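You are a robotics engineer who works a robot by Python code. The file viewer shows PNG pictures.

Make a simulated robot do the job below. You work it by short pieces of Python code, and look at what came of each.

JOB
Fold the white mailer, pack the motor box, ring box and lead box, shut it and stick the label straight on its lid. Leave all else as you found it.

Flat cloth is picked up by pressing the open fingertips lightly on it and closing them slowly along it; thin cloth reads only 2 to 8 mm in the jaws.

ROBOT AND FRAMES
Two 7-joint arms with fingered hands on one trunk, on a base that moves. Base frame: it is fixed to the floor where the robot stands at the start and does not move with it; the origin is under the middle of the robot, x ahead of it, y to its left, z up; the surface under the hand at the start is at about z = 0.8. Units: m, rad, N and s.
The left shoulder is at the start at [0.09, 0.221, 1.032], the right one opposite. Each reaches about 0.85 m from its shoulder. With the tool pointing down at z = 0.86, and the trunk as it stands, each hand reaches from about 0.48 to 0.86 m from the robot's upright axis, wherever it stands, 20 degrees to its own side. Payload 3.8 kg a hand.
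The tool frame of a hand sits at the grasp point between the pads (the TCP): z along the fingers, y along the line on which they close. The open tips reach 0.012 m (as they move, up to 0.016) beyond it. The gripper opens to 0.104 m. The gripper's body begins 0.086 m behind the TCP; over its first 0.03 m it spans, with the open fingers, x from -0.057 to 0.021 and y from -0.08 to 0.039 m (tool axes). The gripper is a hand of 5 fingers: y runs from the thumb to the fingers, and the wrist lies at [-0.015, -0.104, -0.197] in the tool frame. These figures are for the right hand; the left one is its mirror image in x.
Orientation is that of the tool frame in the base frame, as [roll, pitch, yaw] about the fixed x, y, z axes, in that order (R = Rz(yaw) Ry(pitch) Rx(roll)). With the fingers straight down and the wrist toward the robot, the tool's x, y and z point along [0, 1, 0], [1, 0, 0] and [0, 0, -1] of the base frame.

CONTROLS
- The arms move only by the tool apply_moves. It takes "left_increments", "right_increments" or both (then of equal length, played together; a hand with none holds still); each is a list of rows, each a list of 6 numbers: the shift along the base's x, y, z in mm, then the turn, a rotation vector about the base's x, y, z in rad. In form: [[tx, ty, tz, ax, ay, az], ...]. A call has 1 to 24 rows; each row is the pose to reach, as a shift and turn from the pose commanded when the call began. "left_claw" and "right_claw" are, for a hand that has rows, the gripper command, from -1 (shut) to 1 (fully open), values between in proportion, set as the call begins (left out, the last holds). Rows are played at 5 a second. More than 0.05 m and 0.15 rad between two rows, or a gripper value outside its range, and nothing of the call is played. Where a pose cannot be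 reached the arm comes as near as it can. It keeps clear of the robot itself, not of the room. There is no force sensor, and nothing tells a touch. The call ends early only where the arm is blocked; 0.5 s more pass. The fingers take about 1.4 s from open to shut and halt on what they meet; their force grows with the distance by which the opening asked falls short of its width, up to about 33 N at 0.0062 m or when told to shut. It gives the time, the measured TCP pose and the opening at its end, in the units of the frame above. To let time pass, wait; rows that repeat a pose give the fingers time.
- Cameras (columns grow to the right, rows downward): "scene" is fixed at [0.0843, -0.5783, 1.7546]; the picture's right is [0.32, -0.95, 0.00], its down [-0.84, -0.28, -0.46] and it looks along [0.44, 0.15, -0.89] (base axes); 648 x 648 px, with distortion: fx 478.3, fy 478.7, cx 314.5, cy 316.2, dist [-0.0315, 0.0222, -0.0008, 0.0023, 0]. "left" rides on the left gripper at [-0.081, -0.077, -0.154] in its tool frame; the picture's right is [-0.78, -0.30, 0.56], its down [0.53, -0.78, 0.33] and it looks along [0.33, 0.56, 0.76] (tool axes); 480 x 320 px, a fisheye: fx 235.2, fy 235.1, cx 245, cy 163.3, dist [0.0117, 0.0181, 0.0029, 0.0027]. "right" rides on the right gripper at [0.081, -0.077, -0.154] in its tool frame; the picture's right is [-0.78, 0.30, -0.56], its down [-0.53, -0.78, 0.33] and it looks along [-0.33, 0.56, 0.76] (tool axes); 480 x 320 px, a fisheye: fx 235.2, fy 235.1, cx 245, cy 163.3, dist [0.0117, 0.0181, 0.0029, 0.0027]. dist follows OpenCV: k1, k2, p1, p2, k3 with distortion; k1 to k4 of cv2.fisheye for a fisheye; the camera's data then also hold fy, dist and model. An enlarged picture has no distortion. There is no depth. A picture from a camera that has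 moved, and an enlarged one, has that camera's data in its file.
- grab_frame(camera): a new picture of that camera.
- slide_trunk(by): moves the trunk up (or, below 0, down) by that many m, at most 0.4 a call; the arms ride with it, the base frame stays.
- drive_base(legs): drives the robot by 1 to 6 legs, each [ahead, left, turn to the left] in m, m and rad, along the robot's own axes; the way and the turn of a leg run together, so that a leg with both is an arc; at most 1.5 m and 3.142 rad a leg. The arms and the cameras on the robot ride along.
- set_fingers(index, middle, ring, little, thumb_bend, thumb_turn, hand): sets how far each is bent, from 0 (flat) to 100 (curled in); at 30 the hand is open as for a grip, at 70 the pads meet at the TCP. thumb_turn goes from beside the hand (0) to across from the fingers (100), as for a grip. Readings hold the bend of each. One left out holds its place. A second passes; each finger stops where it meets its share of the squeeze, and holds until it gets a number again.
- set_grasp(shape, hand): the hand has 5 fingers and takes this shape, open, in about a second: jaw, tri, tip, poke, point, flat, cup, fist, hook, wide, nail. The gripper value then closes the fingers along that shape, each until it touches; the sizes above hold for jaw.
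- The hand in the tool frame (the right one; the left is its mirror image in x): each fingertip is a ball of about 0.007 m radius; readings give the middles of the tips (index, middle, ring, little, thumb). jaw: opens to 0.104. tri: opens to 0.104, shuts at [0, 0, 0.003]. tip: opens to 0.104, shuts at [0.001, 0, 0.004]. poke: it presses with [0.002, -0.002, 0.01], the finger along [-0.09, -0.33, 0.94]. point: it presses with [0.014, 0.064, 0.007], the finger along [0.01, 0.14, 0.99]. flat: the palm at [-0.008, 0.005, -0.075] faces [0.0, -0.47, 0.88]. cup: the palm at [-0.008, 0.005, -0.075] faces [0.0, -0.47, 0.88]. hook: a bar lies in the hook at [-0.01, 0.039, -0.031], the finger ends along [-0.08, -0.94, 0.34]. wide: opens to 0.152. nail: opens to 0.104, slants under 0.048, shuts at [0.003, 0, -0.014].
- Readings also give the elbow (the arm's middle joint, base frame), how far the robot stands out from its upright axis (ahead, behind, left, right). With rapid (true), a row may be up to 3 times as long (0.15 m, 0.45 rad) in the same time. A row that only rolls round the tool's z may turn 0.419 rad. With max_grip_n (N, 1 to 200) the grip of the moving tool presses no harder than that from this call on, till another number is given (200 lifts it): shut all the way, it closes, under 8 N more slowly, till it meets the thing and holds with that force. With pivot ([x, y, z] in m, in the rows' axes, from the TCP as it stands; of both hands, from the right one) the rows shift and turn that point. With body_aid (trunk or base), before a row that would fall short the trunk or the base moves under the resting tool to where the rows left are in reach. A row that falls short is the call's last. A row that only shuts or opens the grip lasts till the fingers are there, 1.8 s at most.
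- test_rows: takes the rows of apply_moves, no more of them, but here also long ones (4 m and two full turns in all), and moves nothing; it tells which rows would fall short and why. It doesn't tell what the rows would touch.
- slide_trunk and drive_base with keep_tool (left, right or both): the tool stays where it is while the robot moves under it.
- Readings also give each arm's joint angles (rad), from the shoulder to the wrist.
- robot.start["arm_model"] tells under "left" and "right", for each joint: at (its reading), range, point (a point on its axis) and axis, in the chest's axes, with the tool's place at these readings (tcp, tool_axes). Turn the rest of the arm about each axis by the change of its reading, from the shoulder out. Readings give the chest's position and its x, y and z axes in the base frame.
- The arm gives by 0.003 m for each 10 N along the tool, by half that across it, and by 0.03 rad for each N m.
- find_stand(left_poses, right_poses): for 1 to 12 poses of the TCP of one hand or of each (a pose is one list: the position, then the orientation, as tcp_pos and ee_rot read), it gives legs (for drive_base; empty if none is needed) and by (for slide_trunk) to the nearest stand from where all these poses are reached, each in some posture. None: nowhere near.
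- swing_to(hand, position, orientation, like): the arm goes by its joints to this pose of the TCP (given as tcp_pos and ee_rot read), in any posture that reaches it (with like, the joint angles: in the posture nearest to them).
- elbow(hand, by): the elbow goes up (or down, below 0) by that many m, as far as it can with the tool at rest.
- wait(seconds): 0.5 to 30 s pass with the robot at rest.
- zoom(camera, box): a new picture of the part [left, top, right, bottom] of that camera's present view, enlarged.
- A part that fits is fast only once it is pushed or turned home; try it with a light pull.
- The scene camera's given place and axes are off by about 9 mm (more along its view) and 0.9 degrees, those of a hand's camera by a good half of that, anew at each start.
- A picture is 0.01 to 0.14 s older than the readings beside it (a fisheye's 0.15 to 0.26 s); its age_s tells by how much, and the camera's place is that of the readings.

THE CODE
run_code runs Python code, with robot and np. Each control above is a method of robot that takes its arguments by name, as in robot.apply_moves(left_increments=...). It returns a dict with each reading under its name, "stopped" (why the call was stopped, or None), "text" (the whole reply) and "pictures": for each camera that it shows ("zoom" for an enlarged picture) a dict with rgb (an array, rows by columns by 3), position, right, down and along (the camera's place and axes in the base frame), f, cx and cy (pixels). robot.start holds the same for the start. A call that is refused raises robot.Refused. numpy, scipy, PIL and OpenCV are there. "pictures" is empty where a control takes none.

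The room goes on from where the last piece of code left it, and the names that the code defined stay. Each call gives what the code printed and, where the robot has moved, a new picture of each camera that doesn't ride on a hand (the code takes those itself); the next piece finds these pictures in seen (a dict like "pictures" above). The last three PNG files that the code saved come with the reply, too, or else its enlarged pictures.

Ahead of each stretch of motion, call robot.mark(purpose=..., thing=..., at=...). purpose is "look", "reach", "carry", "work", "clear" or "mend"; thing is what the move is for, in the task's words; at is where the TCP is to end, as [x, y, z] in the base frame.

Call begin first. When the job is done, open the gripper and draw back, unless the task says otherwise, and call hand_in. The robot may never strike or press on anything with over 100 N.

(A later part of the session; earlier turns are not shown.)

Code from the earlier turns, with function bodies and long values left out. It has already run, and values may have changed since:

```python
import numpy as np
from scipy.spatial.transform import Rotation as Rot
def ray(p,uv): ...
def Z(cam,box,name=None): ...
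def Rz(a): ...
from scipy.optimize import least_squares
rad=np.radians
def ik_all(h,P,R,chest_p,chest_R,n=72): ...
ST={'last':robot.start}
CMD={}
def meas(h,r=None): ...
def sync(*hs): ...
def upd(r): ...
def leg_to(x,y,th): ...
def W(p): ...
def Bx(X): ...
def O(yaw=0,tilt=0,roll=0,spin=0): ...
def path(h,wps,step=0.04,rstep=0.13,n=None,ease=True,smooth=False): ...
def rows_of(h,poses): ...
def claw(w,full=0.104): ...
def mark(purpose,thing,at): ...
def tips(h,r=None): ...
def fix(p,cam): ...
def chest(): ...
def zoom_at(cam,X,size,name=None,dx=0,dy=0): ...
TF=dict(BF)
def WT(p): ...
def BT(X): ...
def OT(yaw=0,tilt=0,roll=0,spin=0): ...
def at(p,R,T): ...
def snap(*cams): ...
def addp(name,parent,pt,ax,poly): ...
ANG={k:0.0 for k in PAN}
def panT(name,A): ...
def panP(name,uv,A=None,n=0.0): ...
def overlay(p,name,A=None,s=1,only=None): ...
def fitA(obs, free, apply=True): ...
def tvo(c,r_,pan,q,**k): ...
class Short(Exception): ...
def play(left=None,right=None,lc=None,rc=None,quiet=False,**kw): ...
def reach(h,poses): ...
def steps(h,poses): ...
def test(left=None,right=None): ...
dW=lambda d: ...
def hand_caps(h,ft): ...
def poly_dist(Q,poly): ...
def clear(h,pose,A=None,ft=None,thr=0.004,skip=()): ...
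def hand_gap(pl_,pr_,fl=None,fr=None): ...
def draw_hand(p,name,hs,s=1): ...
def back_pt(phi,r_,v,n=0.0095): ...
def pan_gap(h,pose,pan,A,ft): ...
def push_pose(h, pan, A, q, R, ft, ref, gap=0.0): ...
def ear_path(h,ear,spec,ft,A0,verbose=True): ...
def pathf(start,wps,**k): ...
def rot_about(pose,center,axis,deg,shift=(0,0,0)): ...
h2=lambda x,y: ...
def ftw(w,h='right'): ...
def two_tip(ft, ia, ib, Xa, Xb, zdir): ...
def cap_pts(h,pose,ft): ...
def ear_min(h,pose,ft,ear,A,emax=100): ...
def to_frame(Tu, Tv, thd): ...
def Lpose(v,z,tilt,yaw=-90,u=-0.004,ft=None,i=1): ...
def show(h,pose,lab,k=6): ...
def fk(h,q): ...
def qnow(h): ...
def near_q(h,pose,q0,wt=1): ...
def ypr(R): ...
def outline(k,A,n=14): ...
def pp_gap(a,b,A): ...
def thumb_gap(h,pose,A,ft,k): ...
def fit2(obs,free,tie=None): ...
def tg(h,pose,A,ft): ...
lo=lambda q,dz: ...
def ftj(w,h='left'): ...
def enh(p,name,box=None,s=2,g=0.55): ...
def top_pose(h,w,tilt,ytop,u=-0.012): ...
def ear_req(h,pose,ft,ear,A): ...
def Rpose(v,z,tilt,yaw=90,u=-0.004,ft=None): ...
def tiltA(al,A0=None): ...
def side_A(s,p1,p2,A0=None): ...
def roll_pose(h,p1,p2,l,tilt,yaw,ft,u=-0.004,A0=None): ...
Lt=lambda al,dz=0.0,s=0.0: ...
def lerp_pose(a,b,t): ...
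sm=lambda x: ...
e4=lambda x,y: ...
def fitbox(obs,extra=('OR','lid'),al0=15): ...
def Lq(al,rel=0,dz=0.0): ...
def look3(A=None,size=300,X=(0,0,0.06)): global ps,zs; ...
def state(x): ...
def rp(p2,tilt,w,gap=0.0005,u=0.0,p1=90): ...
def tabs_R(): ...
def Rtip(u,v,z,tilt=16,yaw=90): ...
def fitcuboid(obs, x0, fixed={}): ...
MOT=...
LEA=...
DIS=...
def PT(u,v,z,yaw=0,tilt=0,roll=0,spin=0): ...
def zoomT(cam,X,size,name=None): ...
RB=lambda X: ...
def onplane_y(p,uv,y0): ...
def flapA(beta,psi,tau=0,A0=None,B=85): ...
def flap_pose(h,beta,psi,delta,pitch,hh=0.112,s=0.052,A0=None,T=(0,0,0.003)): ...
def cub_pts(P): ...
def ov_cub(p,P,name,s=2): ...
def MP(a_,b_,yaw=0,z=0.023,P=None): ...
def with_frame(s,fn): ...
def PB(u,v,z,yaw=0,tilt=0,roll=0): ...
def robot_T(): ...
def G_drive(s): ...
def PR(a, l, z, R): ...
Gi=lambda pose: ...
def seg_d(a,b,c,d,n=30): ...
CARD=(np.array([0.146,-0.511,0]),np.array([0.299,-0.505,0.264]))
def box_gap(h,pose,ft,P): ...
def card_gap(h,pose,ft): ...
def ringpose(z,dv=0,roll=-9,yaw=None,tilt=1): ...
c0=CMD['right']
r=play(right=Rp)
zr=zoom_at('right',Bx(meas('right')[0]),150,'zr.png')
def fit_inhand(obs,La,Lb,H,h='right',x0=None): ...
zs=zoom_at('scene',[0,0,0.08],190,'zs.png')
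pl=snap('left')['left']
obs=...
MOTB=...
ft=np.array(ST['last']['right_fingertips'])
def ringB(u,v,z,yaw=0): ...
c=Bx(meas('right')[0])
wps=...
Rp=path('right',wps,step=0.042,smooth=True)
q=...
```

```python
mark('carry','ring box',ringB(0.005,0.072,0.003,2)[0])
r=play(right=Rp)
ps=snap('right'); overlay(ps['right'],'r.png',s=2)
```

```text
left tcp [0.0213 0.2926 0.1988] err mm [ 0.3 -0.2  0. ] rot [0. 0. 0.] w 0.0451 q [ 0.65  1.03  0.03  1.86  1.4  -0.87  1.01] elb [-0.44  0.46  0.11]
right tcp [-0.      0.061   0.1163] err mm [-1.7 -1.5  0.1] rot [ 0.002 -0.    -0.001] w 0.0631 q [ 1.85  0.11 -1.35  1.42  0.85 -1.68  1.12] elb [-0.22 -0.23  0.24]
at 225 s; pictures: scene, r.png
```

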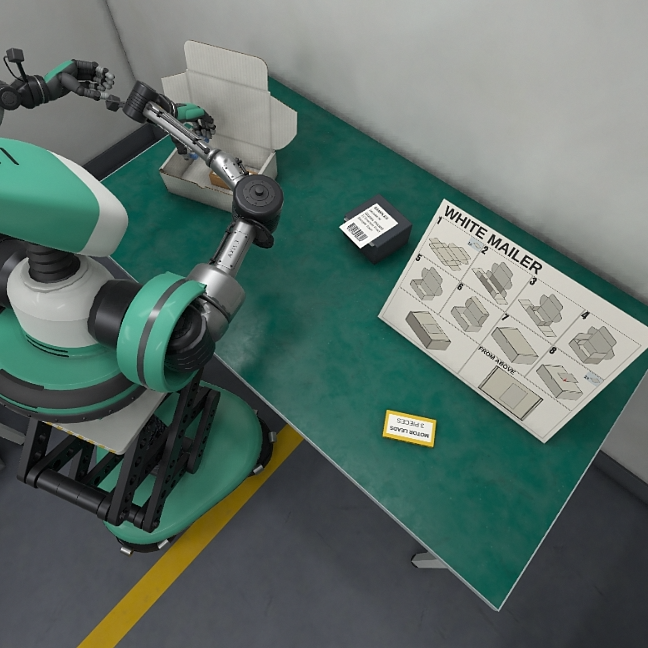

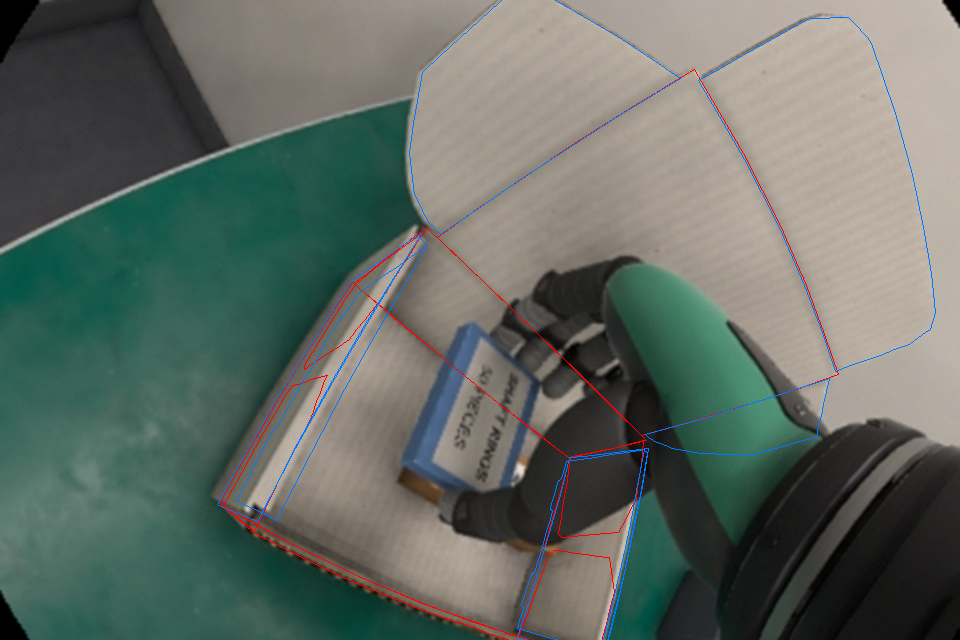

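```python
Rp=path('right',[ringB(0.005,0.073,0.065,2),ringB(0.005,0.074,0.012,2)],step=0.025,smooth=True)+[ringB(0.005,0.074,0.005,2),ringB(0.005,0.074,0.002,2)]
test(right=Rp)
r=play(right=Rp); print(tips('right').round(4))
ps=snap('right')
```

```text
right d 0.515..0.517 step 0.020 0.000 every row is in reach
left tcp [0.0212 0.2926 0.1987] err mm [ 0.2 -0.2 -0.1] rot [0. 0. 0.] w 0.0451 q [ 0.65  1.03  0.03  1.85  1.4  -0.87  1.01] elb [-0.44  0.46  0.11]
right tcp [0.0053 0.0754 0.0168] err mm [ 0.7 -1.2 -1.4] rot [ 0.004 -0.003  0.001] w 0.0631 q [ 1.7   0.09 -1.47  1.38  0.74 -1.54  1.2 ] elb [-0.22 -0.22  0.2 ]
[[ 0.0449  0.0818  0.013 ]
 [ 0.0443  0.0664  0.0134]
 [ 0.038   0.0495  0.0216]
 [ 0.0417  0.0368  0.0351]
 [-0.0345  0.0712  0.0131]]
at 226 s; pictures: scene, r.png
```

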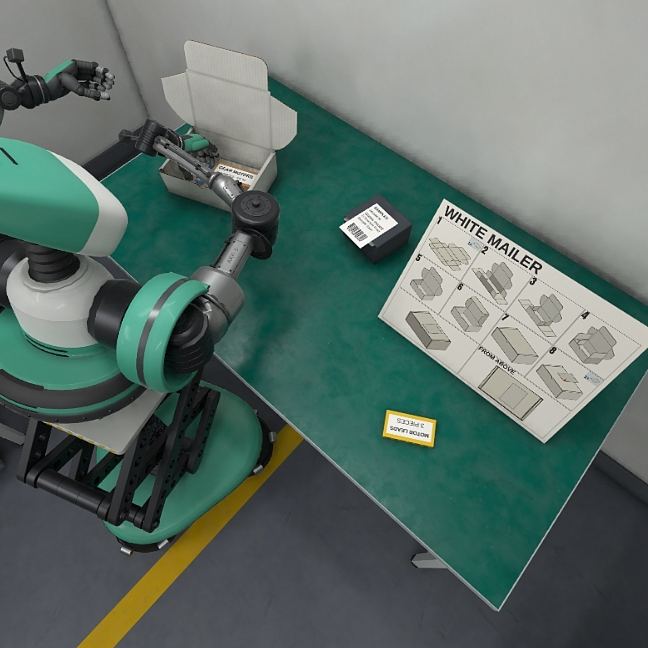

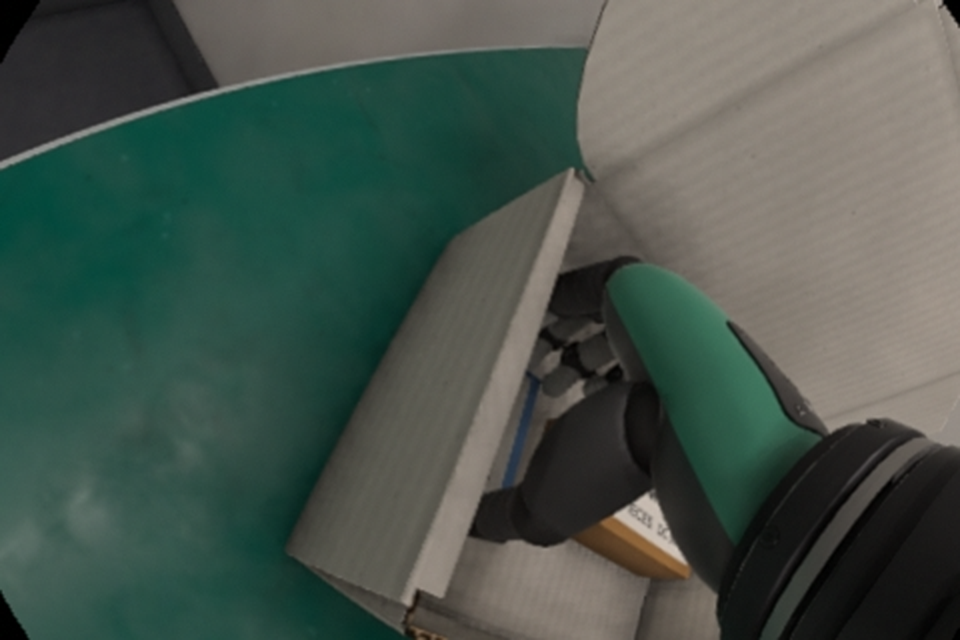

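```python
LG=dict(LEA,u=-0.001,v=-0.7245,ang=122.0,H=0.0075)
def leadpose(z,a_=0.004,yaw=0,tilt=0.5):
    a=rad(LG['ang']); R=OT(LG['ang']-90+yaw,tilt,0); return (WT([LG['u']+a_*np.cos(a),LG['v']+a_*np.sin(a),z])-R@np.array([0,0,0.0035]),R)
wps=[ringB(0.003,0.07,0.07,2),ringB(-0.025,0.03,0.115,1),PT(0.085,-0.25,0.135,24,0,-3),PT(0.025,-0.55,0.125,29),leadpose(0.075,0.025),leadpose(0.042)]
Rp=path('right',wps,step=0.045,smooth=True); print(len(Rp))
test(right=Rp)
q=qnow('right')
for p in Rp+[leadpose(0.007)]:
    o,d=ik_all('right',*p,*chest(),144); o=[x for x in o if np.abs(x[1]-q).max()<0.6]
    x=min(o,key=lambda x:np.abs(x[1]-q).sum()-0.5*x[0]); q=x[1]
    print(BT(p[0]).round(3),'d %.2f'%d,q.round(2),BT(x[2]).round(2),clear('right',p,ANG,ftj(0.082,'right'),0.012),'card',card_gap('right',p,ft))
```

```text
25
right d 0.223..0.517 step 0.045 0.014 right hand would fall short: row 12, 13, 14, 15, 16, 17, 18, 19, 20, 21, 22, 23, 24 (row 12: joint 4 at its end (1 is at the shoulder); short by 0.022 m and 0.0 rad; another posture of the arm reaches the last pose; with body_aid the robot looks for a place from which the rows are in reach)
[0.131 0.116 0.055] d 0.52 [ 1.8   0.08 -1.48  1.38  0.83 -1.57  1.19] [ 0.04 -0.24  0.23] B:m2+11 card wrist+586
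[0.131 0.113 0.086] d 0.52 [ 1.85  0.09 -1.45  1.39  0.88 -1.6   1.17] [ 0.04 -0.24  0.24]  card palm+586
[0.127 0.094 0.116] d 0.50 [ 1.89  0.14 -1.41  1.46  0.91 -1.67  1.17] [ 0.05 -0.26  0.26]  card palm+570
[0.121 0.063 0.132] d 0.47 [ 1.88  0.23 -1.36  1.6   0.92 -1.74  1.18] [ 0.06 -0.28  0.25]  card palm+542
[0.116 0.032 0.133] d 0.45 [ 1.88  0.34 -1.35  1.74  0.95 -1.76  1.22] [ 0.07 -0.32  0.25]  card palm+512
[ 0.112 -0.003  0.133] d 0.41 [ 1.88  0.46 -1.34  1.88  0.99 -1.76  1.24] [ 0.07 -0.35  0.25]  card palm+478
[ 0.108 -0.041  0.134] d 0.38 [ 1.88  0.6  -1.33  2.02  1.03 -1.76  1.25] [ 0.07 -0.39  0.25]  card palm+441
[ 0.104 -0.082  0.134] d 0.35 [ 1.87  0.75 -1.3   2.15  1.07 -1.74  1.25] [ 0.06 -0.43  0.25]  card palm+402
[ 0.1   -0.125  0.135] d 0.32 [ 1.86  0.91 -1.27  2.27  1.12 -1.71  1.23] [ 0.05 -0.48  0.25]  card l3+360
[ 0.095 -0.169  0.135] d 0.29 [ 1.9   1.11 -1.28  2.38  1.19 -1.64  1.19] [ 0.02 -0.53  0.26]  card l3+317
[ 0.09  -0.214  0.135] d 0.26 [ 1.97  1.32 -1.32  2.48  1.26 -1.55  1.11] [-0.02 -0.58  0.26]  card l3+275
Traceback (most recent call last):
  File "code236", line 10, in <module>
    x=min(o,key=lambda x:np.abs(x[1]-q).sum()-0.5*x[0]); q=x[1]
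ValueError: min() iterable argument is empty
at 226 s; pictures: scene
```

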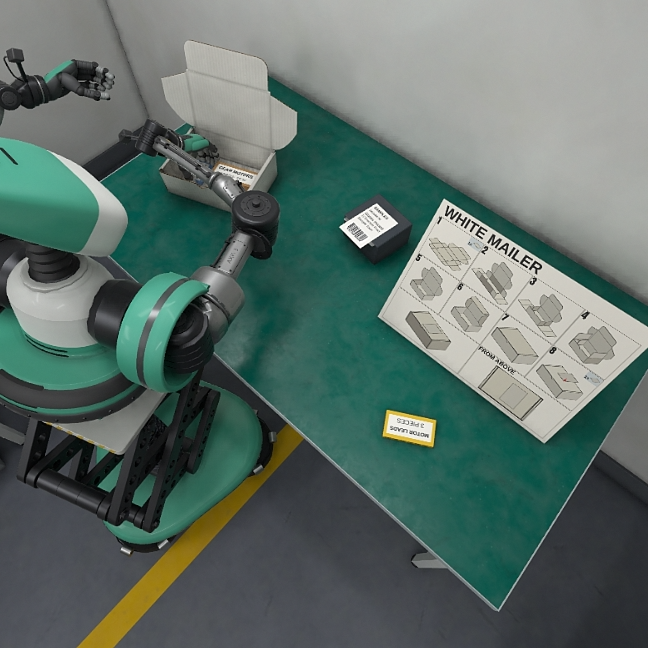

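```python
def trace(h,poses,q=None,verbose=True,every=1):
    q=qnow(h) if q is None else q; out=[]
    for i,p in enumerate(poses):
        o,d=ik_all(h,*p,*chest(),144); o=[x for x in o if np.abs(x[1]-q).max()<0.7]
        if not o: print('  no continuation at',i,BT(p[0]).round(3),'d %.2f'%d); break
        x=min(o,key=lambda x:np.abs(x[1]-q).sum()-1.0*min(x[0],0.4)); q=x[1]; out.append(q)
        if verbose and (i%every==0 or i==len(poses)-1): print(' ',i,BT(p[0]).round(3),'d %.2f m %.2f'%(d,x[0]),q.round(2),'elb',BT(x[2]).round(2))
    return out
for nm,wps in [('short side',[ringB(0.003,0.07,0.07,2),ringB(-0.02,0.03,0.115,1),PT(0.165,-0.15,0.14,18,0,-3),PT(0.165,-0.35,0.14,12),PT(0.085,-0.56,0.125,20),leadpose(0.075,0.025,-3),leadpose(0.042)]),
               ('long side',[ringB(0.003,0.07,0.07,2),ringB(-0.02,0.03,0.115,1),PT(0.165,-0.15,0.14,12,0,-3),PT(0.17,-0.38,0.14,-10),PT(0.10,-0.6,0.125,-40),leadpose(0.075,0.025,-87),leadpose(0.042,0,-90)])]:
    Rp=path('right',wps,step=0.045,smooth=True); print(nm,len(Rp)); test(right=Rp); trace('right',Rp,every=2)
o,d=ik_all('right',*leadpose(0.007),*chest(),36)
for x in sorted(o,key=lambda x:-x[0])[:14]: print(round(x[0],2),x[1].round(2),BT(x[2]).round(2))
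```

```text
short side 26
right d 0.304..0.517 step 0.044 0.045 every row is in reach
  0 [0.131 0.116 0.055] d 0.52 m 0.44 [ 1.8   0.08 -1.48  1.38  0.83 -1.57  1.19] elb [ 0.04 -0.24  0.23]
  2 [0.128 0.095 0.116] d 0.50 m 0.34 [ 1.89  0.14 -1.41  1.46  0.91 -1.67  1.17] elb [ 0.05 -0.26  0.26]
  4 [0.129 0.033 0.135] d 0.45 m 0.29 [ 1.92  0.35 -1.39  1.7   0.98 -1.71  1.22] elb [ 0.07 -0.32  0.27]
  6 [ 0.144 -0.041  0.138] d 0.41 m 0.33 [ 1.94  0.61 -1.39  1.91  1.06 -1.68  1.24] elb [ 0.07 -0.4   0.27]
  8 [ 0.162 -0.125  0.14 ] d 0.37 m 0.40 [ 1.96  0.92 -1.39  2.08  1.13 -1.61  1.18] elb [ 0.05 -0.48  0.27]
  10 [ 0.17  -0.209  0.14 ] d 0.33 m 0.47 [ 1.95  1.22 -1.36  2.21  1.19 -1.54  1.08] elb [-0.   -0.56  0.26]
  12 [ 0.17  -0.297  0.14 ] d 0.31 m 0.55 [ 1.5   1.53 -0.87  2.29  1.26 -1.46  0.92] elb [-0.07 -0.62  0.25]
  14 [ 0.159 -0.38   0.14 ] d 0.30 m 0.67 [ 1.55  1.9  -0.97  2.32  1.45 -1.22  0.7 ] elb [-0.16 -0.65  0.28]
  16 [ 0.132 -0.461  0.135] d 0.31 m 0.37 [ 1.66  2.19 -1.13  2.31  1.65 -1.09  0.33] elb [-0.25 -0.66  0.28]
  18 [ 0.098 -0.535  0.128] d 0.32 m 0.16 [ 1.77  2.4  -1.26  2.24  1.81 -1.1  -0.05] elb [-0.31 -0.65  0.26]
  20 [ 0.054 -0.602  0.118] d 0.35 m 0.01 [ 1.88  2.56 -1.34  2.14  1.93 -1.19 -0.4 ] elb [-0.36 -0.63  0.24]
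  22 [ 0.001 -0.664  0.102] d 0.39 m 0.00 [ 2.73  2.56 -1.41  2.    1.53 -1.92 -0.61] elb [-0.28 -0.6   0.07]
  no continuation at 23 [-0.014 -0.688  0.09 ] d 0.40
long side 26
right d 0.286..0.517 step 0.045 0.098 right hand would fall short: row 21, 22, 23, 24 (row 21: joint 2 at its end (1 is at the shoulder); short by 0.017 m and 0.017 rad; another posture of the arm reaches the last pose; with body_aid the robot looks for a place from which the rows are in reach)
  0 [0.131 0.116 0.056] d 0.52 m 0.44 [ 1.8   0.08 -1.47  1.38  0.83 -1.57  1.19] elb [ 0.04 -0.24  0.23]
  2 [0.128 0.093 0.118] d 0.50 m 0.34 [ 1.89  0.15 -1.41  1.47  0.92 -1.67  1.17] elb [ 0.05 -0.26  0.26]
  4 [0.129 0.03  0.135] d 0.45 m 0.28 [ 1.92  0.35 -1.39  1.71  0.99 -1.73  1.24] elb [ 0.07 -0.32  0.27]
  6 [ 0.145 -0.046  0.139] d 0.41 m 0.29 [ 1.94  0.61 -1.39  1.91  1.05 -1.72  1.29] elb [ 0.07 -0.4   0.27]
  8 [ 0.162 -0.131  0.14 ] d 0.37 m 0.34 [ 1.96  0.91 -1.39  2.08  1.11 -1.67  1.27] elb [ 0.05 -0.48  0.27]
  10 [ 0.171 -0.217  0.14 ] d 0.33 m 0.34 [ 1.92  1.18 -1.33  2.21  1.14 -1.67  1.25] elb [ 0.01 -0.55  0.26]
  12 [ 0.175 -0.306  0.14 ] d 0.31 m 0.39 [ 2.    1.47 -1.39  2.29  1.17 -1.62  1.21] elb [-0.05 -0.61  0.25]
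  14 [ 0.168 -0.393  0.14 ] d 0.30 m 0.39 [ 2.1   1.73 -1.46  2.32  1.18 -1.61  1.14] elb [-0.12 -0.64  0.24]
  16 [ 0.152 -0.48   0.137] d 0.30 m 0.39 [ 2.08  1.96 -1.42  2.33  1.16 -1.62  1.09] elb [-0.18 -0.66  0.22]
  18 [ 0.125 -0.56   0.13 ] d 0.31 m 0.40 [ 2.06  2.17 -1.4   2.31  1.14 -1.61  1.05] elb [-0.24 -0.66  0.21]
  20 [ 0.081 -0.619  0.121] d 0.30 m 0.19 [ 2.08  2.37 -1.4   2.33  1.11 -1.61  1.01] elb [-0.3  -0.65  0.2 ]
  no continuation at 22 [ 0.011 -0.671  0.103] d 0.29
0.41 [2.56 0.77 1.56 1.74 1.47 1.59 0.53] [-0.   -0.51  0.36]
0.39 [-0.76  0.51  1.56  1.74  1.71 -1.55 -1.01] [-0.34 -0.61  0.12]
0.39 [-0.76  0.51  1.56  1.74 -1.43  1.55  2.13] [-0.34 -0.61  0.12]
0.39 [ 2.56  0.77  1.56  1.74 -1.68 -1.59 -2.62] [-0.   -0.51  0.36]
0.33 [-0.6   0.51  1.58  1.74  1.59 -1.68 -1.  ] [-0.32 -0.6   0.09]
0.33 [-0.6   0.51  1.58  1.74 -1.55  1.68  2.14] [-0.32 -0.6   0.09]
0.29 [ 2.36  0.77  1.59  1.74 -1.56 -1.71 -2.62] [ 0.02 -0.5   0.33]
0.29 [2.36 0.77 1.59 1.74 1.59 1.71 0.52] [ 0.02 -0.5   0.33]
0.23 [-0.92  0.52  1.53  1.74  1.84 -1.43 -1.03] [-0.36 -0.61  0.15]
0.23 [-0.92  0.52  1.53  1.74 -1.31  1.43  2.11] [-0.36 -0.61  0.15]
0.21 [ 2.75  0.76  1.53  1.74 -1.8  -1.46 -2.6 ] [-0.02 -0.52  0.39]
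0.21 [2.75 0.76 1.53 1.74 1.34 1.46 0.55] [-0.02 -0.52  0.39]
0.21 [-0.44  0.51  1.61  1.74  1.47 -1.8  -1.  ] [-0.3  -0.59  0.06]
0.21 [-0.44  0.51  1.61  1.74 -1.67  1.8   2.14] [-0.3  -0.59  0.06]
at 226 s; pictures: scene
```

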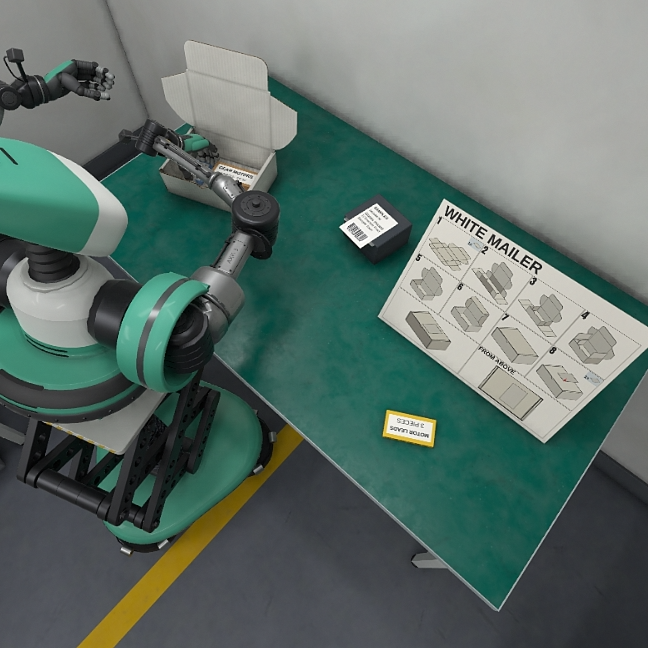

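```python
wps=[ringB(0.003,0.07,0.07,2),ringB(-0.02,0.03,0.115,1),PT(0.165,-0.15,0.135,18,0,-3),PT(0.165,-0.35,0.135,12),PT(0.085,-0.56,0.12,20),leadpose(0.075,0.025,-3),leadpose(0.042)]
rt=wps+[leadpose(0.007),leadpose(0.075,0.025,-3),PT(0.085,-0.56,0.12,20),PT(0.165,-0.35,0.135,12),PT(0.165,-0.15,0.135,18),PB(0.005,-0.035,0.12),PB(0.005,-0.035,0.05)]
print(robot.test_rows(right_increments=rows_of('right',rt))['text'][:600])
Rp=path('right',wps,step=0.047,smooth=True); print(len(Rp)); test(right=Rp)
ftO_=ftj(0.082,'right')
for p in Rp: print(BT(p[0]).round(3),clear('right',p,ANG,ftO_,0.015),'disp',box_gap('right',p,ftO_,DIS),'card',card_gap('right',p,ftO_))
```

```text
right hand would fall short: row 8, 9 (row 8: joint 2, 6 at its end (1 is at the shoulder); short by 0.025 m and 0.0 rad; another posture of the arm reaches the last pose; with body_aid the robot looks for a place from which the rows are in reach)
right fingertips at the last pose, as now bent (base frame): [[0.909, -0.091, 0.844], [0.908, -0.107, 0.843], [0.9, -0.125, 0.848], [0.902, -0.139, 0.86], [0.83, -0.094, 0.845]]
25
right d 0.302..0.517 step 0.046 0.047 every row is in reach
[0.131 0.116 0.056] B:m2+11 lid:m2+12 disp palm+394 card wrist+586
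[0.131 0.113 0.088]  disp l3+393 card palm+586
[0.127 0.091 0.12 ]  disp l3+377 card palm+567
[0.126 0.06  0.132]  disp l3+349 card palm+537
[0.13  0.027 0.133]  disp l3+315 card palm+502
[ 0.137 -0.011  0.134]  disp l3+277 card palm+463
[ 0.147 -0.052  0.135]  disp l3+235 card palm+419
[ 0.156 -0.096  0.135]  disp l3+192 card palm+373
[ 0.164 -0.14   0.135]  disp l3+151 card palm+326
[ 0.168 -0.183  0.135]  disp l3+115 card palm+282
[ 0.171 -0.228  0.135]  disp r3+84 card palm+237
[ 0.171 -0.274  0.135]  disp r3+66 card palm+192
[ 0.169 -0.319  0.135]  disp m3+64 card l2+150
[ 0.163 -0.362  0.135]  disp m3+64 card l2+107
[ 0.152 -0.404  0.134]  disp m3+66 card l3+69
[ 0.138 -0.446  0.131]  disp i3+78 card l3+38
[ 0.122 -0.487  0.128]  disp i3+103 card r2+31
[ 0.104 -0.525  0.124]  disp i2+135 card m2+42
[ 0.085 -0.56   0.12 ]  disp i2+168 card m2+56
[ 0.061 -0.594  0.115]  disp i2+206 card m2+75
[ 0.03  -0.629  0.109]  disp i2+248 card r2+98
[ 0.003 -0.66   0.101]  disp m2+287 card r2+118
[-0.013 -0.686  0.09 ]  disp m2+316 card m2+129
[-0.013 -0.705  0.076]  disp m2+329 card m2+126
[-0.003 -0.721  0.045]  disp m2+334 card m2+108
at 226 s; pictures: scene
```

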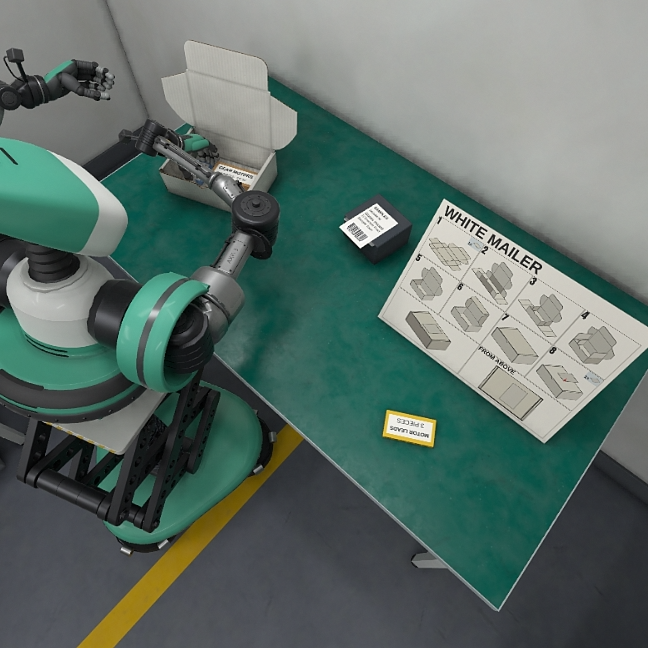

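```python
def chest_at(u,v,hd,dz=0):
    x,y,t=ST['last']['robot x, y, heading']; cp,cR=chest(); b=WT([u,v,0]); G=Rz(TF['ang']+rad(hd)-t)
    return G@(cp-[x,y,0])+[b[0],b[1],dz],G@cR
def margin(h,pose,ch,zmin=0.08):
    o,d=ik_all(h,*pose,*ch,36); o=[x for x in o if x[1][0]>0.0 and x[1][2]<0.8 and (x[2][2]-TF['z']>zmin) and abs(x[1][4])<2.4 and x[1][5]<0.3]
    return (max(x[0] for x in o) if o else -1),d
FL_=[(-7,0,-25,25),(0,60,3,25),(5,95,22,25),(44,96,22,72)]
POS=[('lead','right',leadpose(0.007)),('leadpl','right',PB(0.008,-0.035,0.05)),('label','right',PT(0.232,-0.35,0.072,-7.6,60)),('labpl','right',PB(-0.047,0,0.1,0,62))]
for i,st in enumerate(FL_):
    for h in ('right','left'): POS.append((h[0]+str(i),h,flap_pose(h,*st)[0]))
res=[]
for u in (-0.42,-0.46,-0.50):
    for v in (-0.10,-0.15,-0.20,-0.25):
        for hd in (0,8,16,24):
            ch=chest_at(u,v,hd); m=[margin(h,p,ch) for _,h,p in POS]
            res.append((min(a for a,d in m),max(d for a,d in m),min(d for a,d in m),u,v,hd,[round(a,2) for a,d in m]))
print([n for n,_,_ in POS])
for x in sorted(res,key=lambda x:-x[0])[:16]: print('%.2f d %.3f %.3f'%x[:3],x[3:])
```

```text
['lead', 'leadpl', 'label', 'labpl', 'r0', 'l0', 'r1', 'l1', 'r2', 'l2', 'r3', 'l3']
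0.34 d 0.597 0.393 (-0.5, -0.25, 16, [np.float64(0.45), np.float64(0.35), np.float64(0.79), np.float64(0.64), np.float64(0.8), np.float64(1.31), np.float64(0.73), np.float64(0.74), np.float64(0.48), np.float64(0.45), np.float64(0.43), np.float64(0.34)])
0.34 d 0.564 0.305 (-0.46, -0.1, 24, [np.float64(0.5), np.float64(0.83), np.float64(0.78), np.float64(0.72), np.float64(1.34), np.float64(1.1), np.float64(0.79), np.float64(0.45), np.float64(0.42), np.float64(0.34), np.float64(0.37), np.float64(0.41)])
0.33 d 0.541 0.365 (-0.5, -0.15, 24, [np.float64(0.39), np.float64(0.87), np.float64(0.93), np.float64(0.78), np.float64(1.25), np.float64(1.07), np.float64(0.79), np.float64(0.61), np.float64(0.48), np.float64(0.35), np.float64(0.4), np.float64(0.33)])
0.30 d 0.580 0.340 (-0.5, -0.1, 24, [np.float64(0.53), np.float64(0.82), np.float64(0.77), np.float64(0.81), np.float64(1.27), np.float64(1.04), np.float64(0.85), np.float64(0.52), np.float64(0.52), np.float64(0.3), np.float64(0.41), np.float64(0.34)])
0.29 d 0.554 0.337 (-0.46, -0.1, 16, [np.float64(0.54), np.float64(0.82), np.float64(1.1), np.float64(0.8), np.float64(1.24), np.float64(1.23), np.float64(0.82), np.float64(0.4), np.float64(0.46), np.float64(0.31), np.float64(0.29), np.float64(0.41)])
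0.29 d 0.568 0.353 (-0.46, -0.25, 16, [np.float64(0.31), np.float64(0.45), np.float64(0.71), np.float64(0.63), np.float64(0.95), np.float64(1.43), np.float64(0.71), np.float64(0.73), np.float64(0.45), np.float64(0.37), np.float64(0.32), np.float64(0.29)])
0.29 d 0.571 0.371 (-0.5, -0.1, 16, [np.float64(0.66), np.float64(0.89), np.float64(1.14), np.float64(0.89), np.float64(1.09), np.float64(1.2), np.float64(0.88), np.float64(0.45), np.float64(0.51), np.float64(0.29), np.float64(0.46), np.float64(0.35)])
0.29 d 0.592 0.374 (-0.5, -0.1, 8, [np.float64(0.65), np.float64(0.67), np.float64(1.18), np.float64(0.9), np.float64(0.85), np.float64(1.25), np.float64(0.93), np.float64(0.41), np.float64(0.57), np.float64(0.29), np.float64(0.53), np.float64(0.36)])
0.29 d 0.529 0.357 (-0.46, -0.15, 16, [np.float64(0.44), np.float64(0.81), np.float64(0.99), np.float64(0.68), np.float64(1.18), np.float64(1.33), np.float64(0.76), np.float64(0.5), np.float64(0.43), np.float64(0.29), np.float64(0.29), np.float64(0.33)])
0.28 d 0.518 0.332 (-0.46, -0.15, 24, [np.float64(0.33), np.float64(0.8), np.float64(0.7), np.float64(0.68), np.float64(1.4), np.float64(1.21), np.float64(0.73), np.float64(0.54), np.float64(0.37), np.float64(0.28), np.float64(0.3), np.float64(0.33)])
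0.28 d 0.549 0.377 (-0.5, -0.2, 24, [np.float64(0.31), np.float64(0.83), np.float64(0.92), np.float64(0.76), np.float64(1.2), np.float64(1.09), np.float64(0.78), np.float64(0.7), np.float64(0.48), np.float64(0.42), np.float64(0.36), np.float64(0.28)])
0.27 d 0.552 0.336 (-0.46, -0.1, 8, [np.float64(0.66), np.float64(0.74), np.float64(1.13), np.float64(0.8), np.float64(1.02), np.float64(1.21), np.float64(0.84), np.float64(0.34), np.float64(0.52), np.float64(0.27), np.float64(0.36), np.float64(0.3)])
0.27 d 0.551 0.271 (-0.42, -0.1, 24, [np.float64(0.46), np.float64(0.78), np.float64(0.75), np.float64(0.61), np.float64(1.37), np.float64(1.18), np.float64(0.72), np.float64(0.38), np.float64(0.31), np.float64(0.35), np.float64(0.27), np.float64(0.43)])
0.26 d 0.539 0.351 (-0.46, -0.2, 16, [np.float64(0.37), np.float64(0.64), np.float64(0.8), np.float64(0.69), np.float64(1.08), np.float64(1.41), np.float64(0.72), np.float64(0.6), np.float64(0.42), np.float64(0.26), np.float64(0.31), np.float64(0.27)])
0.26 d 0.538 0.303 (-0.42, -0.1, 16, [np.float64(0.42), np.float64(0.78), np.float64(0.78), np.float64(0.6), np.float64(1.33), np.float64(1.2), np.float64(0.73), np.float64(0.33), np.float64(0.35), np.float64(0.34), np.float64(0.26), np.float64(0.36)])
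0.26 d 0.568 0.396 (-0.5, -0.15, 16, [np.float64(0.56), np.float64(0.76), np.float64(1.04), np.float64(0.87), np.float64(1.02), np.float64(1.3), np.float64(0.86), np.float64(0.56), np.float64(0.52), np.float64(0.26), np.float64(0.44), np.float64(0.31)])
at 226 s; pictures: none, as the robot has not moved
```

```python
mark('clear','ring box',ringB(0.003,0.07,0.07,2)[0])
r=play(right=[CMD['right']],rc=claw(0.083,0.152),max_grip_n=200)
assert r['right_gripper_width']>0.075
wps=[ringB(0.003,0.072,0.07,2),ringB(-0.02,0.035,0.112,1),PT(0.15,-0.10,0.135,28,0,-2),PT(0.15,-0.18,0.135,32)]
Rp=path('right',wps,step=0.042,smooth=True); test(right=Rp)
mark('reach','lead box',leadpose(0.007)[0])
r=play(right=Rp)
BST=np.array([-0.472,-0.155]); BH=17.0
b=WT([*BST,0]); LEG=leg_to(b[0],b[1],TF['ang']+rad(BH)); print(LEG)
for s in (0,0.5,1):
    G=G_drive(s); print(Bx(G(CMD['left'])[0]).round(3),clear('left',G(CMD['left']),ANG,None,0.06),BT(G(CMD['right'])[0]).round(3),clear('right',G(CMD['right']),ANG,None,0.06))
zs=zoom_at('scene',[0,0,0.05],130,'zs.png')
```

```text
left tcp [0.0212 0.2926 0.1987] err mm [ 0.2 -0.2 -0.1] rot [0. 0. 0.] w 0.0451 q [ 0.65  1.03  0.03  1.85  1.4  -0.87  1.01] elb [-0.44  0.46  0.11]
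right tcp [0.0055 0.0755 0.0164] err mm [ 0.9 -1.  -1.8] rot [ 0.004 -0.003  0.001] w 0.0835 q [ 1.7   0.09 -1.47  1.38  0.74 -1.54  1.2 ] elb [-0.22 -0.22  0.2 ]
right d 0.329..0.517 step 0.041 0.032 every row is in reach
left tcp [0.021  0.2926 0.1988] err mm [ 0.  -0.1  0. ] rot [0. 0. 0.] w 0.0451 q [ 0.65  1.03  0.03  1.85  1.4  -0.87  1.01] elb [-0.44  0.46  0.11]
right tcp [-0.0948 -0.2028  0.1336] err mm [-0.   1.6 -0.7] rot [ 0.001 -0.005 -0.002] w 0.0828 q [ 1.64  1.19 -1.04  2.23  1.23 -1.46  0.85] elb [-0.37 -0.49  0.23]
[-0.057870398055613, 0.07198098518915684, -0.12517176822636666]
[0.021 0.293 0.199]  [ 0.15  -0.18   0.135] 
[0.01  0.289 0.199]  [ 0.11  -0.192  0.135] 
[-0.001  0.287  0.199]  [ 0.069 -0.201  0.135]
at 230 s; pictures: scene, zs.png
```

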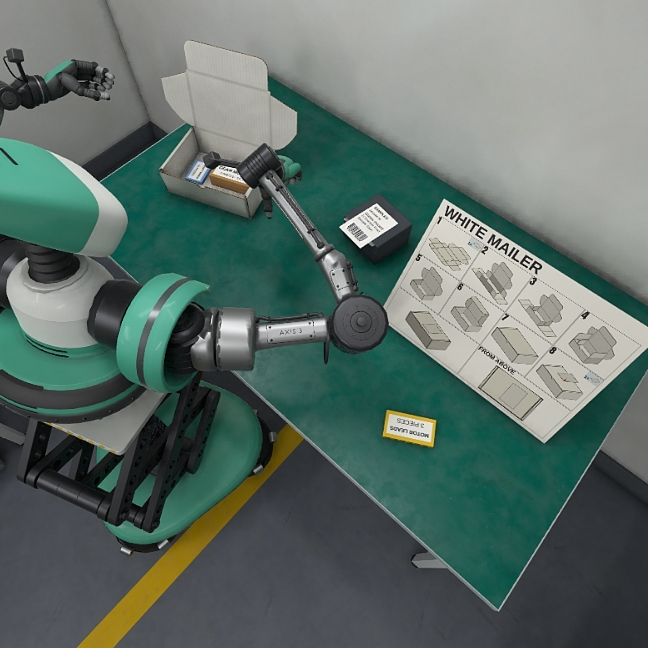

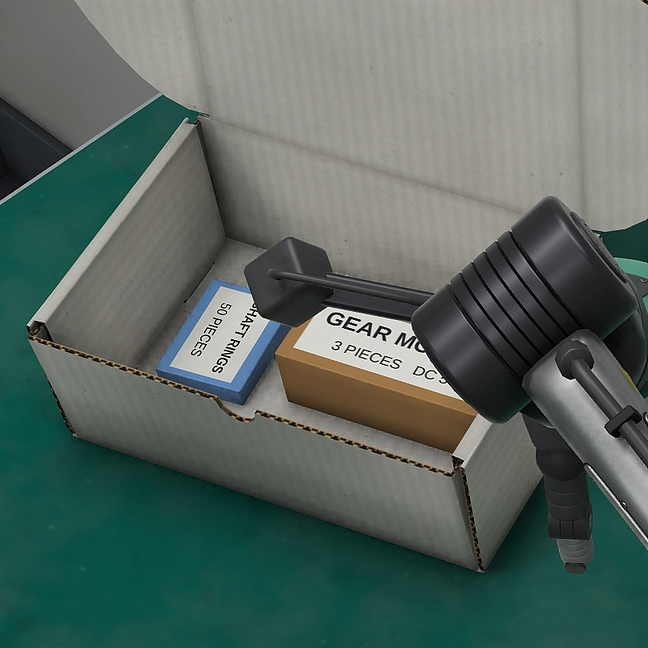

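```python
r=upd(robot.drive_base(legs=[LEG])); sync(); print(robot_T()[0],np.degrees(robot_T()[1]))
wps=[PT(0.065,-0.42,0.125,24),PT(0.02,-0.62,0.10,29),leadpose(0.07,0.02,-1),leadpose(0.04)]
Rp=path('right',wps,step=0.045,smooth=True); test(right=Rp+[leadpose(0.006)])
trace('right',Rp+[leadpose(0.006)],every=2)
print([card_gap('right',p,ftO_) for p in Rp])
```

```text
[-0.4742 -0.1524] 16.895250035399094
right d 0.322..0.511 step 0.042 0.018 every row is in reach
  0 [ 0.072 -0.231  0.135] d 0.33 m 0.59 [ 1.58  1.3  -0.96  2.24  1.28 -1.42  0.77] elb [-0.15 -0.57  0.23]
  2 [ 0.073 -0.3    0.133] d 0.32 m 0.74 [ 1.62  1.56 -1.04  2.25  1.42 -1.27  0.59] elb [-0.21 -0.61  0.25]
  4 [ 0.069 -0.375  0.128] d 0.33 m 0.76 [ 1.64  1.81 -1.09  2.22  1.57 -1.14  0.35] elb [-0.28 -0.63  0.26]
  6 [ 0.06  -0.456  0.122] d 0.35 m 0.56 [ 1.62  2.01 -1.15  2.13  1.75 -1.05  0.02] elb [-0.33 -0.63  0.27]
  8 [ 0.043 -0.538  0.113] d 0.39 m 0.43 [ 1.64  2.14 -1.24  1.99  1.94 -1.05 -0.34] elb [-0.37 -0.63  0.27]
  10 [ 0.022 -0.614  0.101] d 0.43 m 0.37 [ 1.66  2.19 -1.32  1.8   2.08 -1.11 -0.66] elb [-0.39 -0.62  0.27]
  12 [-0.009 -0.685  0.086] d 0.47 m 0.34 [ 1.65  2.23 -1.39  1.6   2.21 -1.17 -0.95] elb [-0.4  -0.62  0.27]
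  14 [-0.003 -0.721  0.043] d 0.51 m 0.43 [ 1.71  2.13 -1.53  1.41  2.24 -1.18 -1.12] elb [-0.37 -0.63  0.26]
  15 [-0.003 -0.721  0.009] d 0.51 m 0.44 [ 1.77  2.12 -1.64  1.41  2.24 -1.12 -1.16] elb [-0.37 -0.63  0.25]
['l3+265', 'l3+233', 'l3+200', 'l3+167', 'l3+135', 'l3+107', 'l3+89', 'r2+84', 'r2+90', 'r2+96', 'r2+101', 'r2+111', 'm2+123', 'm2+124', 'm2+107']
at 232 s; pictures: scene
```

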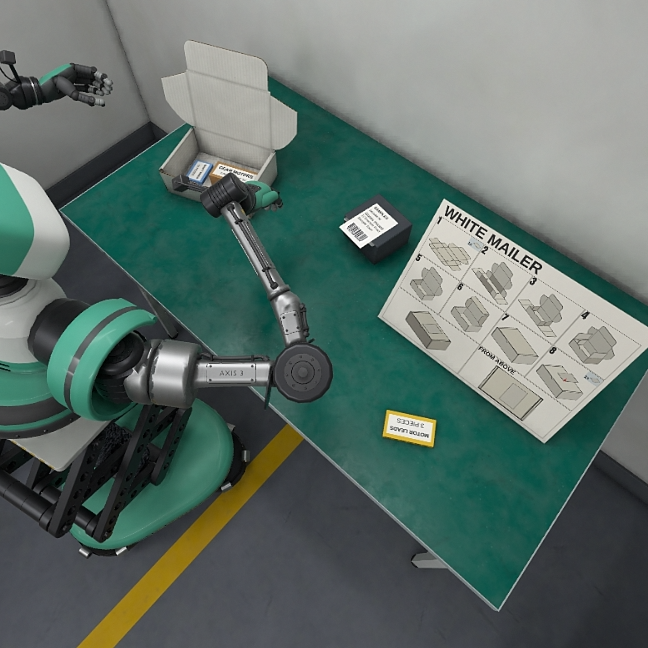

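```python
r=play(right=Rp)
ps=snap('right'); zr=zoomT('right',[LG['u'],LG['v'],0.005],170,'zr.png')
```

```text
left tcp [-0.0009  0.289   0.199 ] err mm [-0.4  0.2  0.5] rot [0. 0. 0.] w 0.0451 q [ 0.66  1.03  0.03  1.86  1.4  -0.87  1.02] elb [-0.44  0.51  0.11]
right tcp [-0.4513 -0.6453  0.0424] err mm [-3.6 -3.1 -0.4] rot [ 0.001 -0.006 -0.001] w 0.0828 q [ 1.82  2.13 -1.55  1.4   2.17 -1.23 -1.1 ] elb [-0.75 -0.41  0.24]
at 236 s; pictures: scene, r.png, zr.png
```

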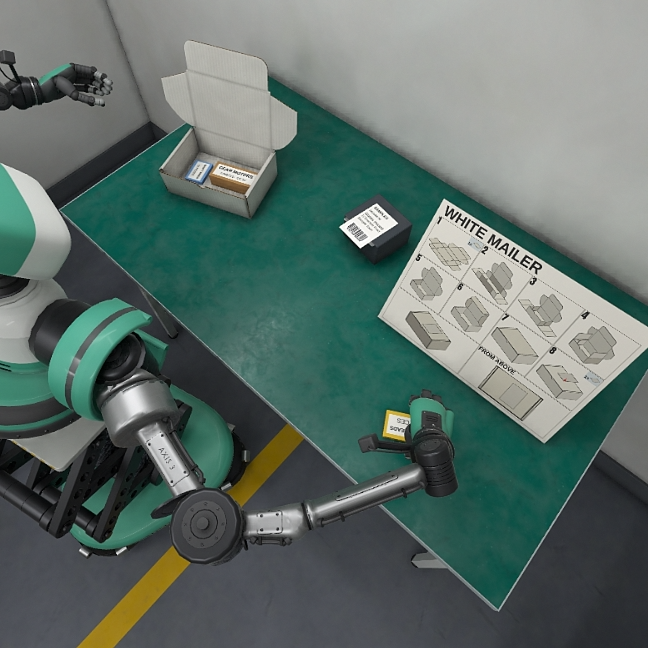

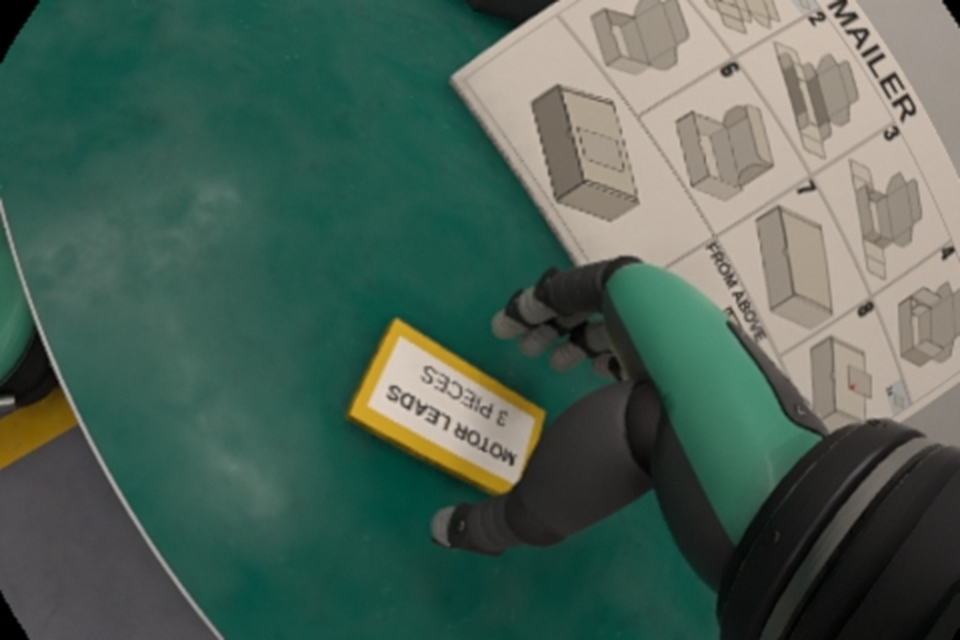

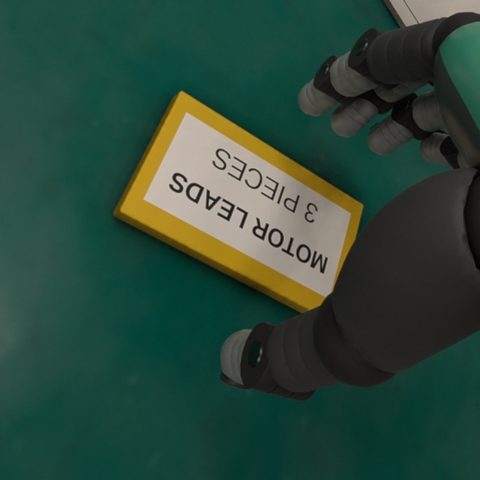

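```python
zc=fix(Z('right',[250,30,360,140],'zc.png'),'right')
L3=fitcuboid([(zr,(181,90),(1,-1,1)),(zr,(119,210),(1,1,1)),(zr,(112,216),(1,1,0)),(zr,(364,205),(-1,-1,1))],LEA,fixed=dict(La=0.1004,Lb=0.0553))
LG.update(u=L3['u'],v=L3['v'],ang=L3['ang'])
e=meas('right')[0]-CMD['right'][0]; e[2]=0
g=leadpose(0.0068,0.004); g=(g[0]-e*0.8,g[1])
Rp=[lerp_pose(CMD['right'],g,t) for t in (0.4,0.75,0.93,1)]
r=play(right=Rp)
def rel(P): 
    r=ST['last']; ft=np.array(r['right_fingertips']); p=meas('right'); print(((BT(ft@p[1].T+p[0])-[P['u'],P['v'],0])@Rz(rad(P['ang']))).round(4),r['right_bend'])
rel(LG)
ps=snap('right'); ov_cub(ps['right'],dict(L3),'r.png')
```

```text
{'La': 0.1004, 'Lb': 0.0553, 'u': 0.0017, 'v': -0.7233, 'ang': 122.2978, 'H': 0.0074} res [0.2 0.5 0.3 0. ]
left tcp [-0.0008  0.2893  0.1988] err mm [-0.2  0.5  0.3] rot [-0.002 -0.001  0.001] w 0.0451 q [ 0.66  1.03  0.03  1.86  1.4  -0.87  1.02] elb [-0.44  0.51  0.11]
right tcp [-0.4435 -0.6395  0.0116] err mm [-1.6  0.3  2. ] rot [-0.002 -0.006 -0.001] w 0.0826 q [ 1.84  2.13 -1.65  1.42  2.18 -1.15 -1.13] elb [-0.75 -0.41  0.24]
[[ 0.0122 -0.0494  0.0083]
 [-0.0046 -0.0498  0.0094]
 [-0.0212 -0.0513  0.0132]
 [-0.0361 -0.0499  0.028 ]
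 [ 0.0048  0.0481  0.0081]] [38.0, 39.0, 38.0, 39.0, 38.0, 99.0]
at 237 s; pictures: scene, zc.png, r.png
```

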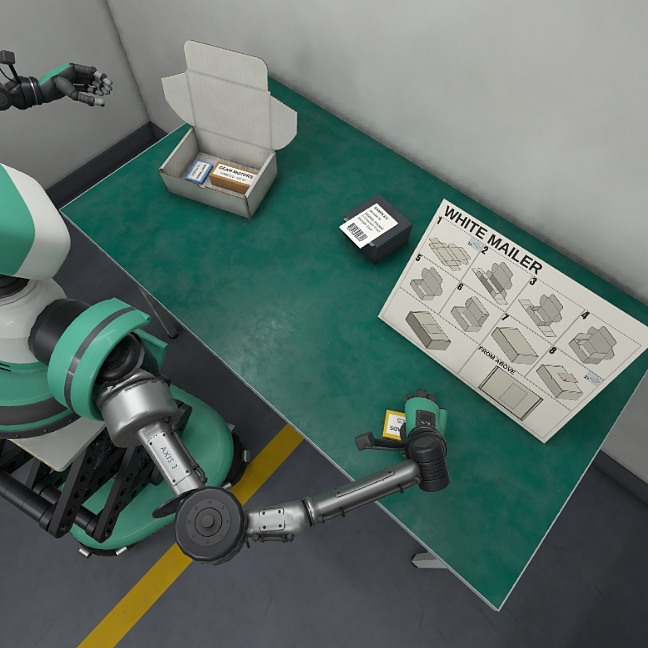

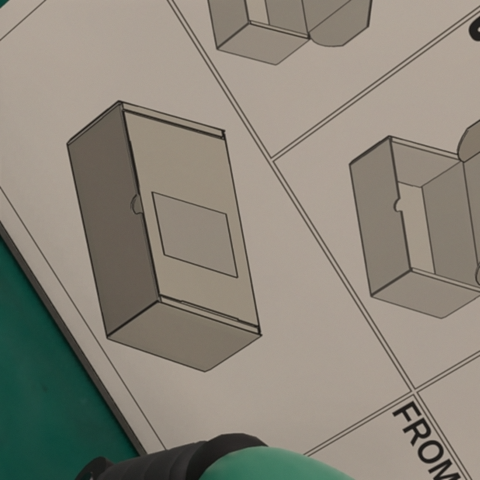

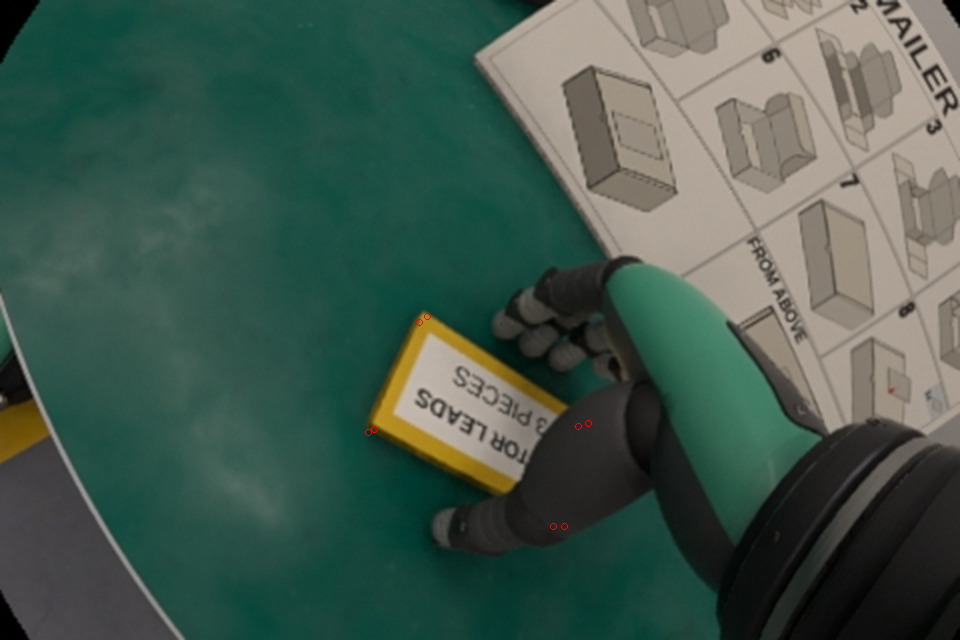

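```python
r=play(right=[CMD['right']]*5,rc=-1,max_grip_n=10); rel(LG)
ps=snap('right'); zr=zoom_at('right',Bx(meas('right')[0]),150,'zr.png'); z2=zoomT('left',[0,-0.72,0.01],54,'z2.png')
```

```text
left tcp [-0.0009  0.2896  0.1989] err mm [-0.4  0.8  0.4] rot [-0.002 -0.001  0.001] w 0.0451 q [ 0.66  1.03  0.03  1.86  1.4  -0.87  1.02] elb [-0.44  0.51  0.11]
right tcp [-0.443  -0.639   0.0123] err mm [-1.1  0.8  2.7] rot [-0.005 -0.002 -0.002] w 0.0593 q [ 1.84  2.12 -1.64  1.42  2.18 -1.15 -1.13] elb [-0.75 -0.41  0.24]
[[ 0.0131 -0.0332  0.0091]
 [-0.0045 -0.0332  0.0088]
 [-0.02   -0.0294  0.013 ]
 [-0.0351 -0.0281  0.0249]
 [ 0.0054  0.04    0.0099]] [51.0, 52.0, 54.0, 57.0, 43.0, 100.0]
at 239 s; pictures: scene, r.png, zr.png, z2.png
```

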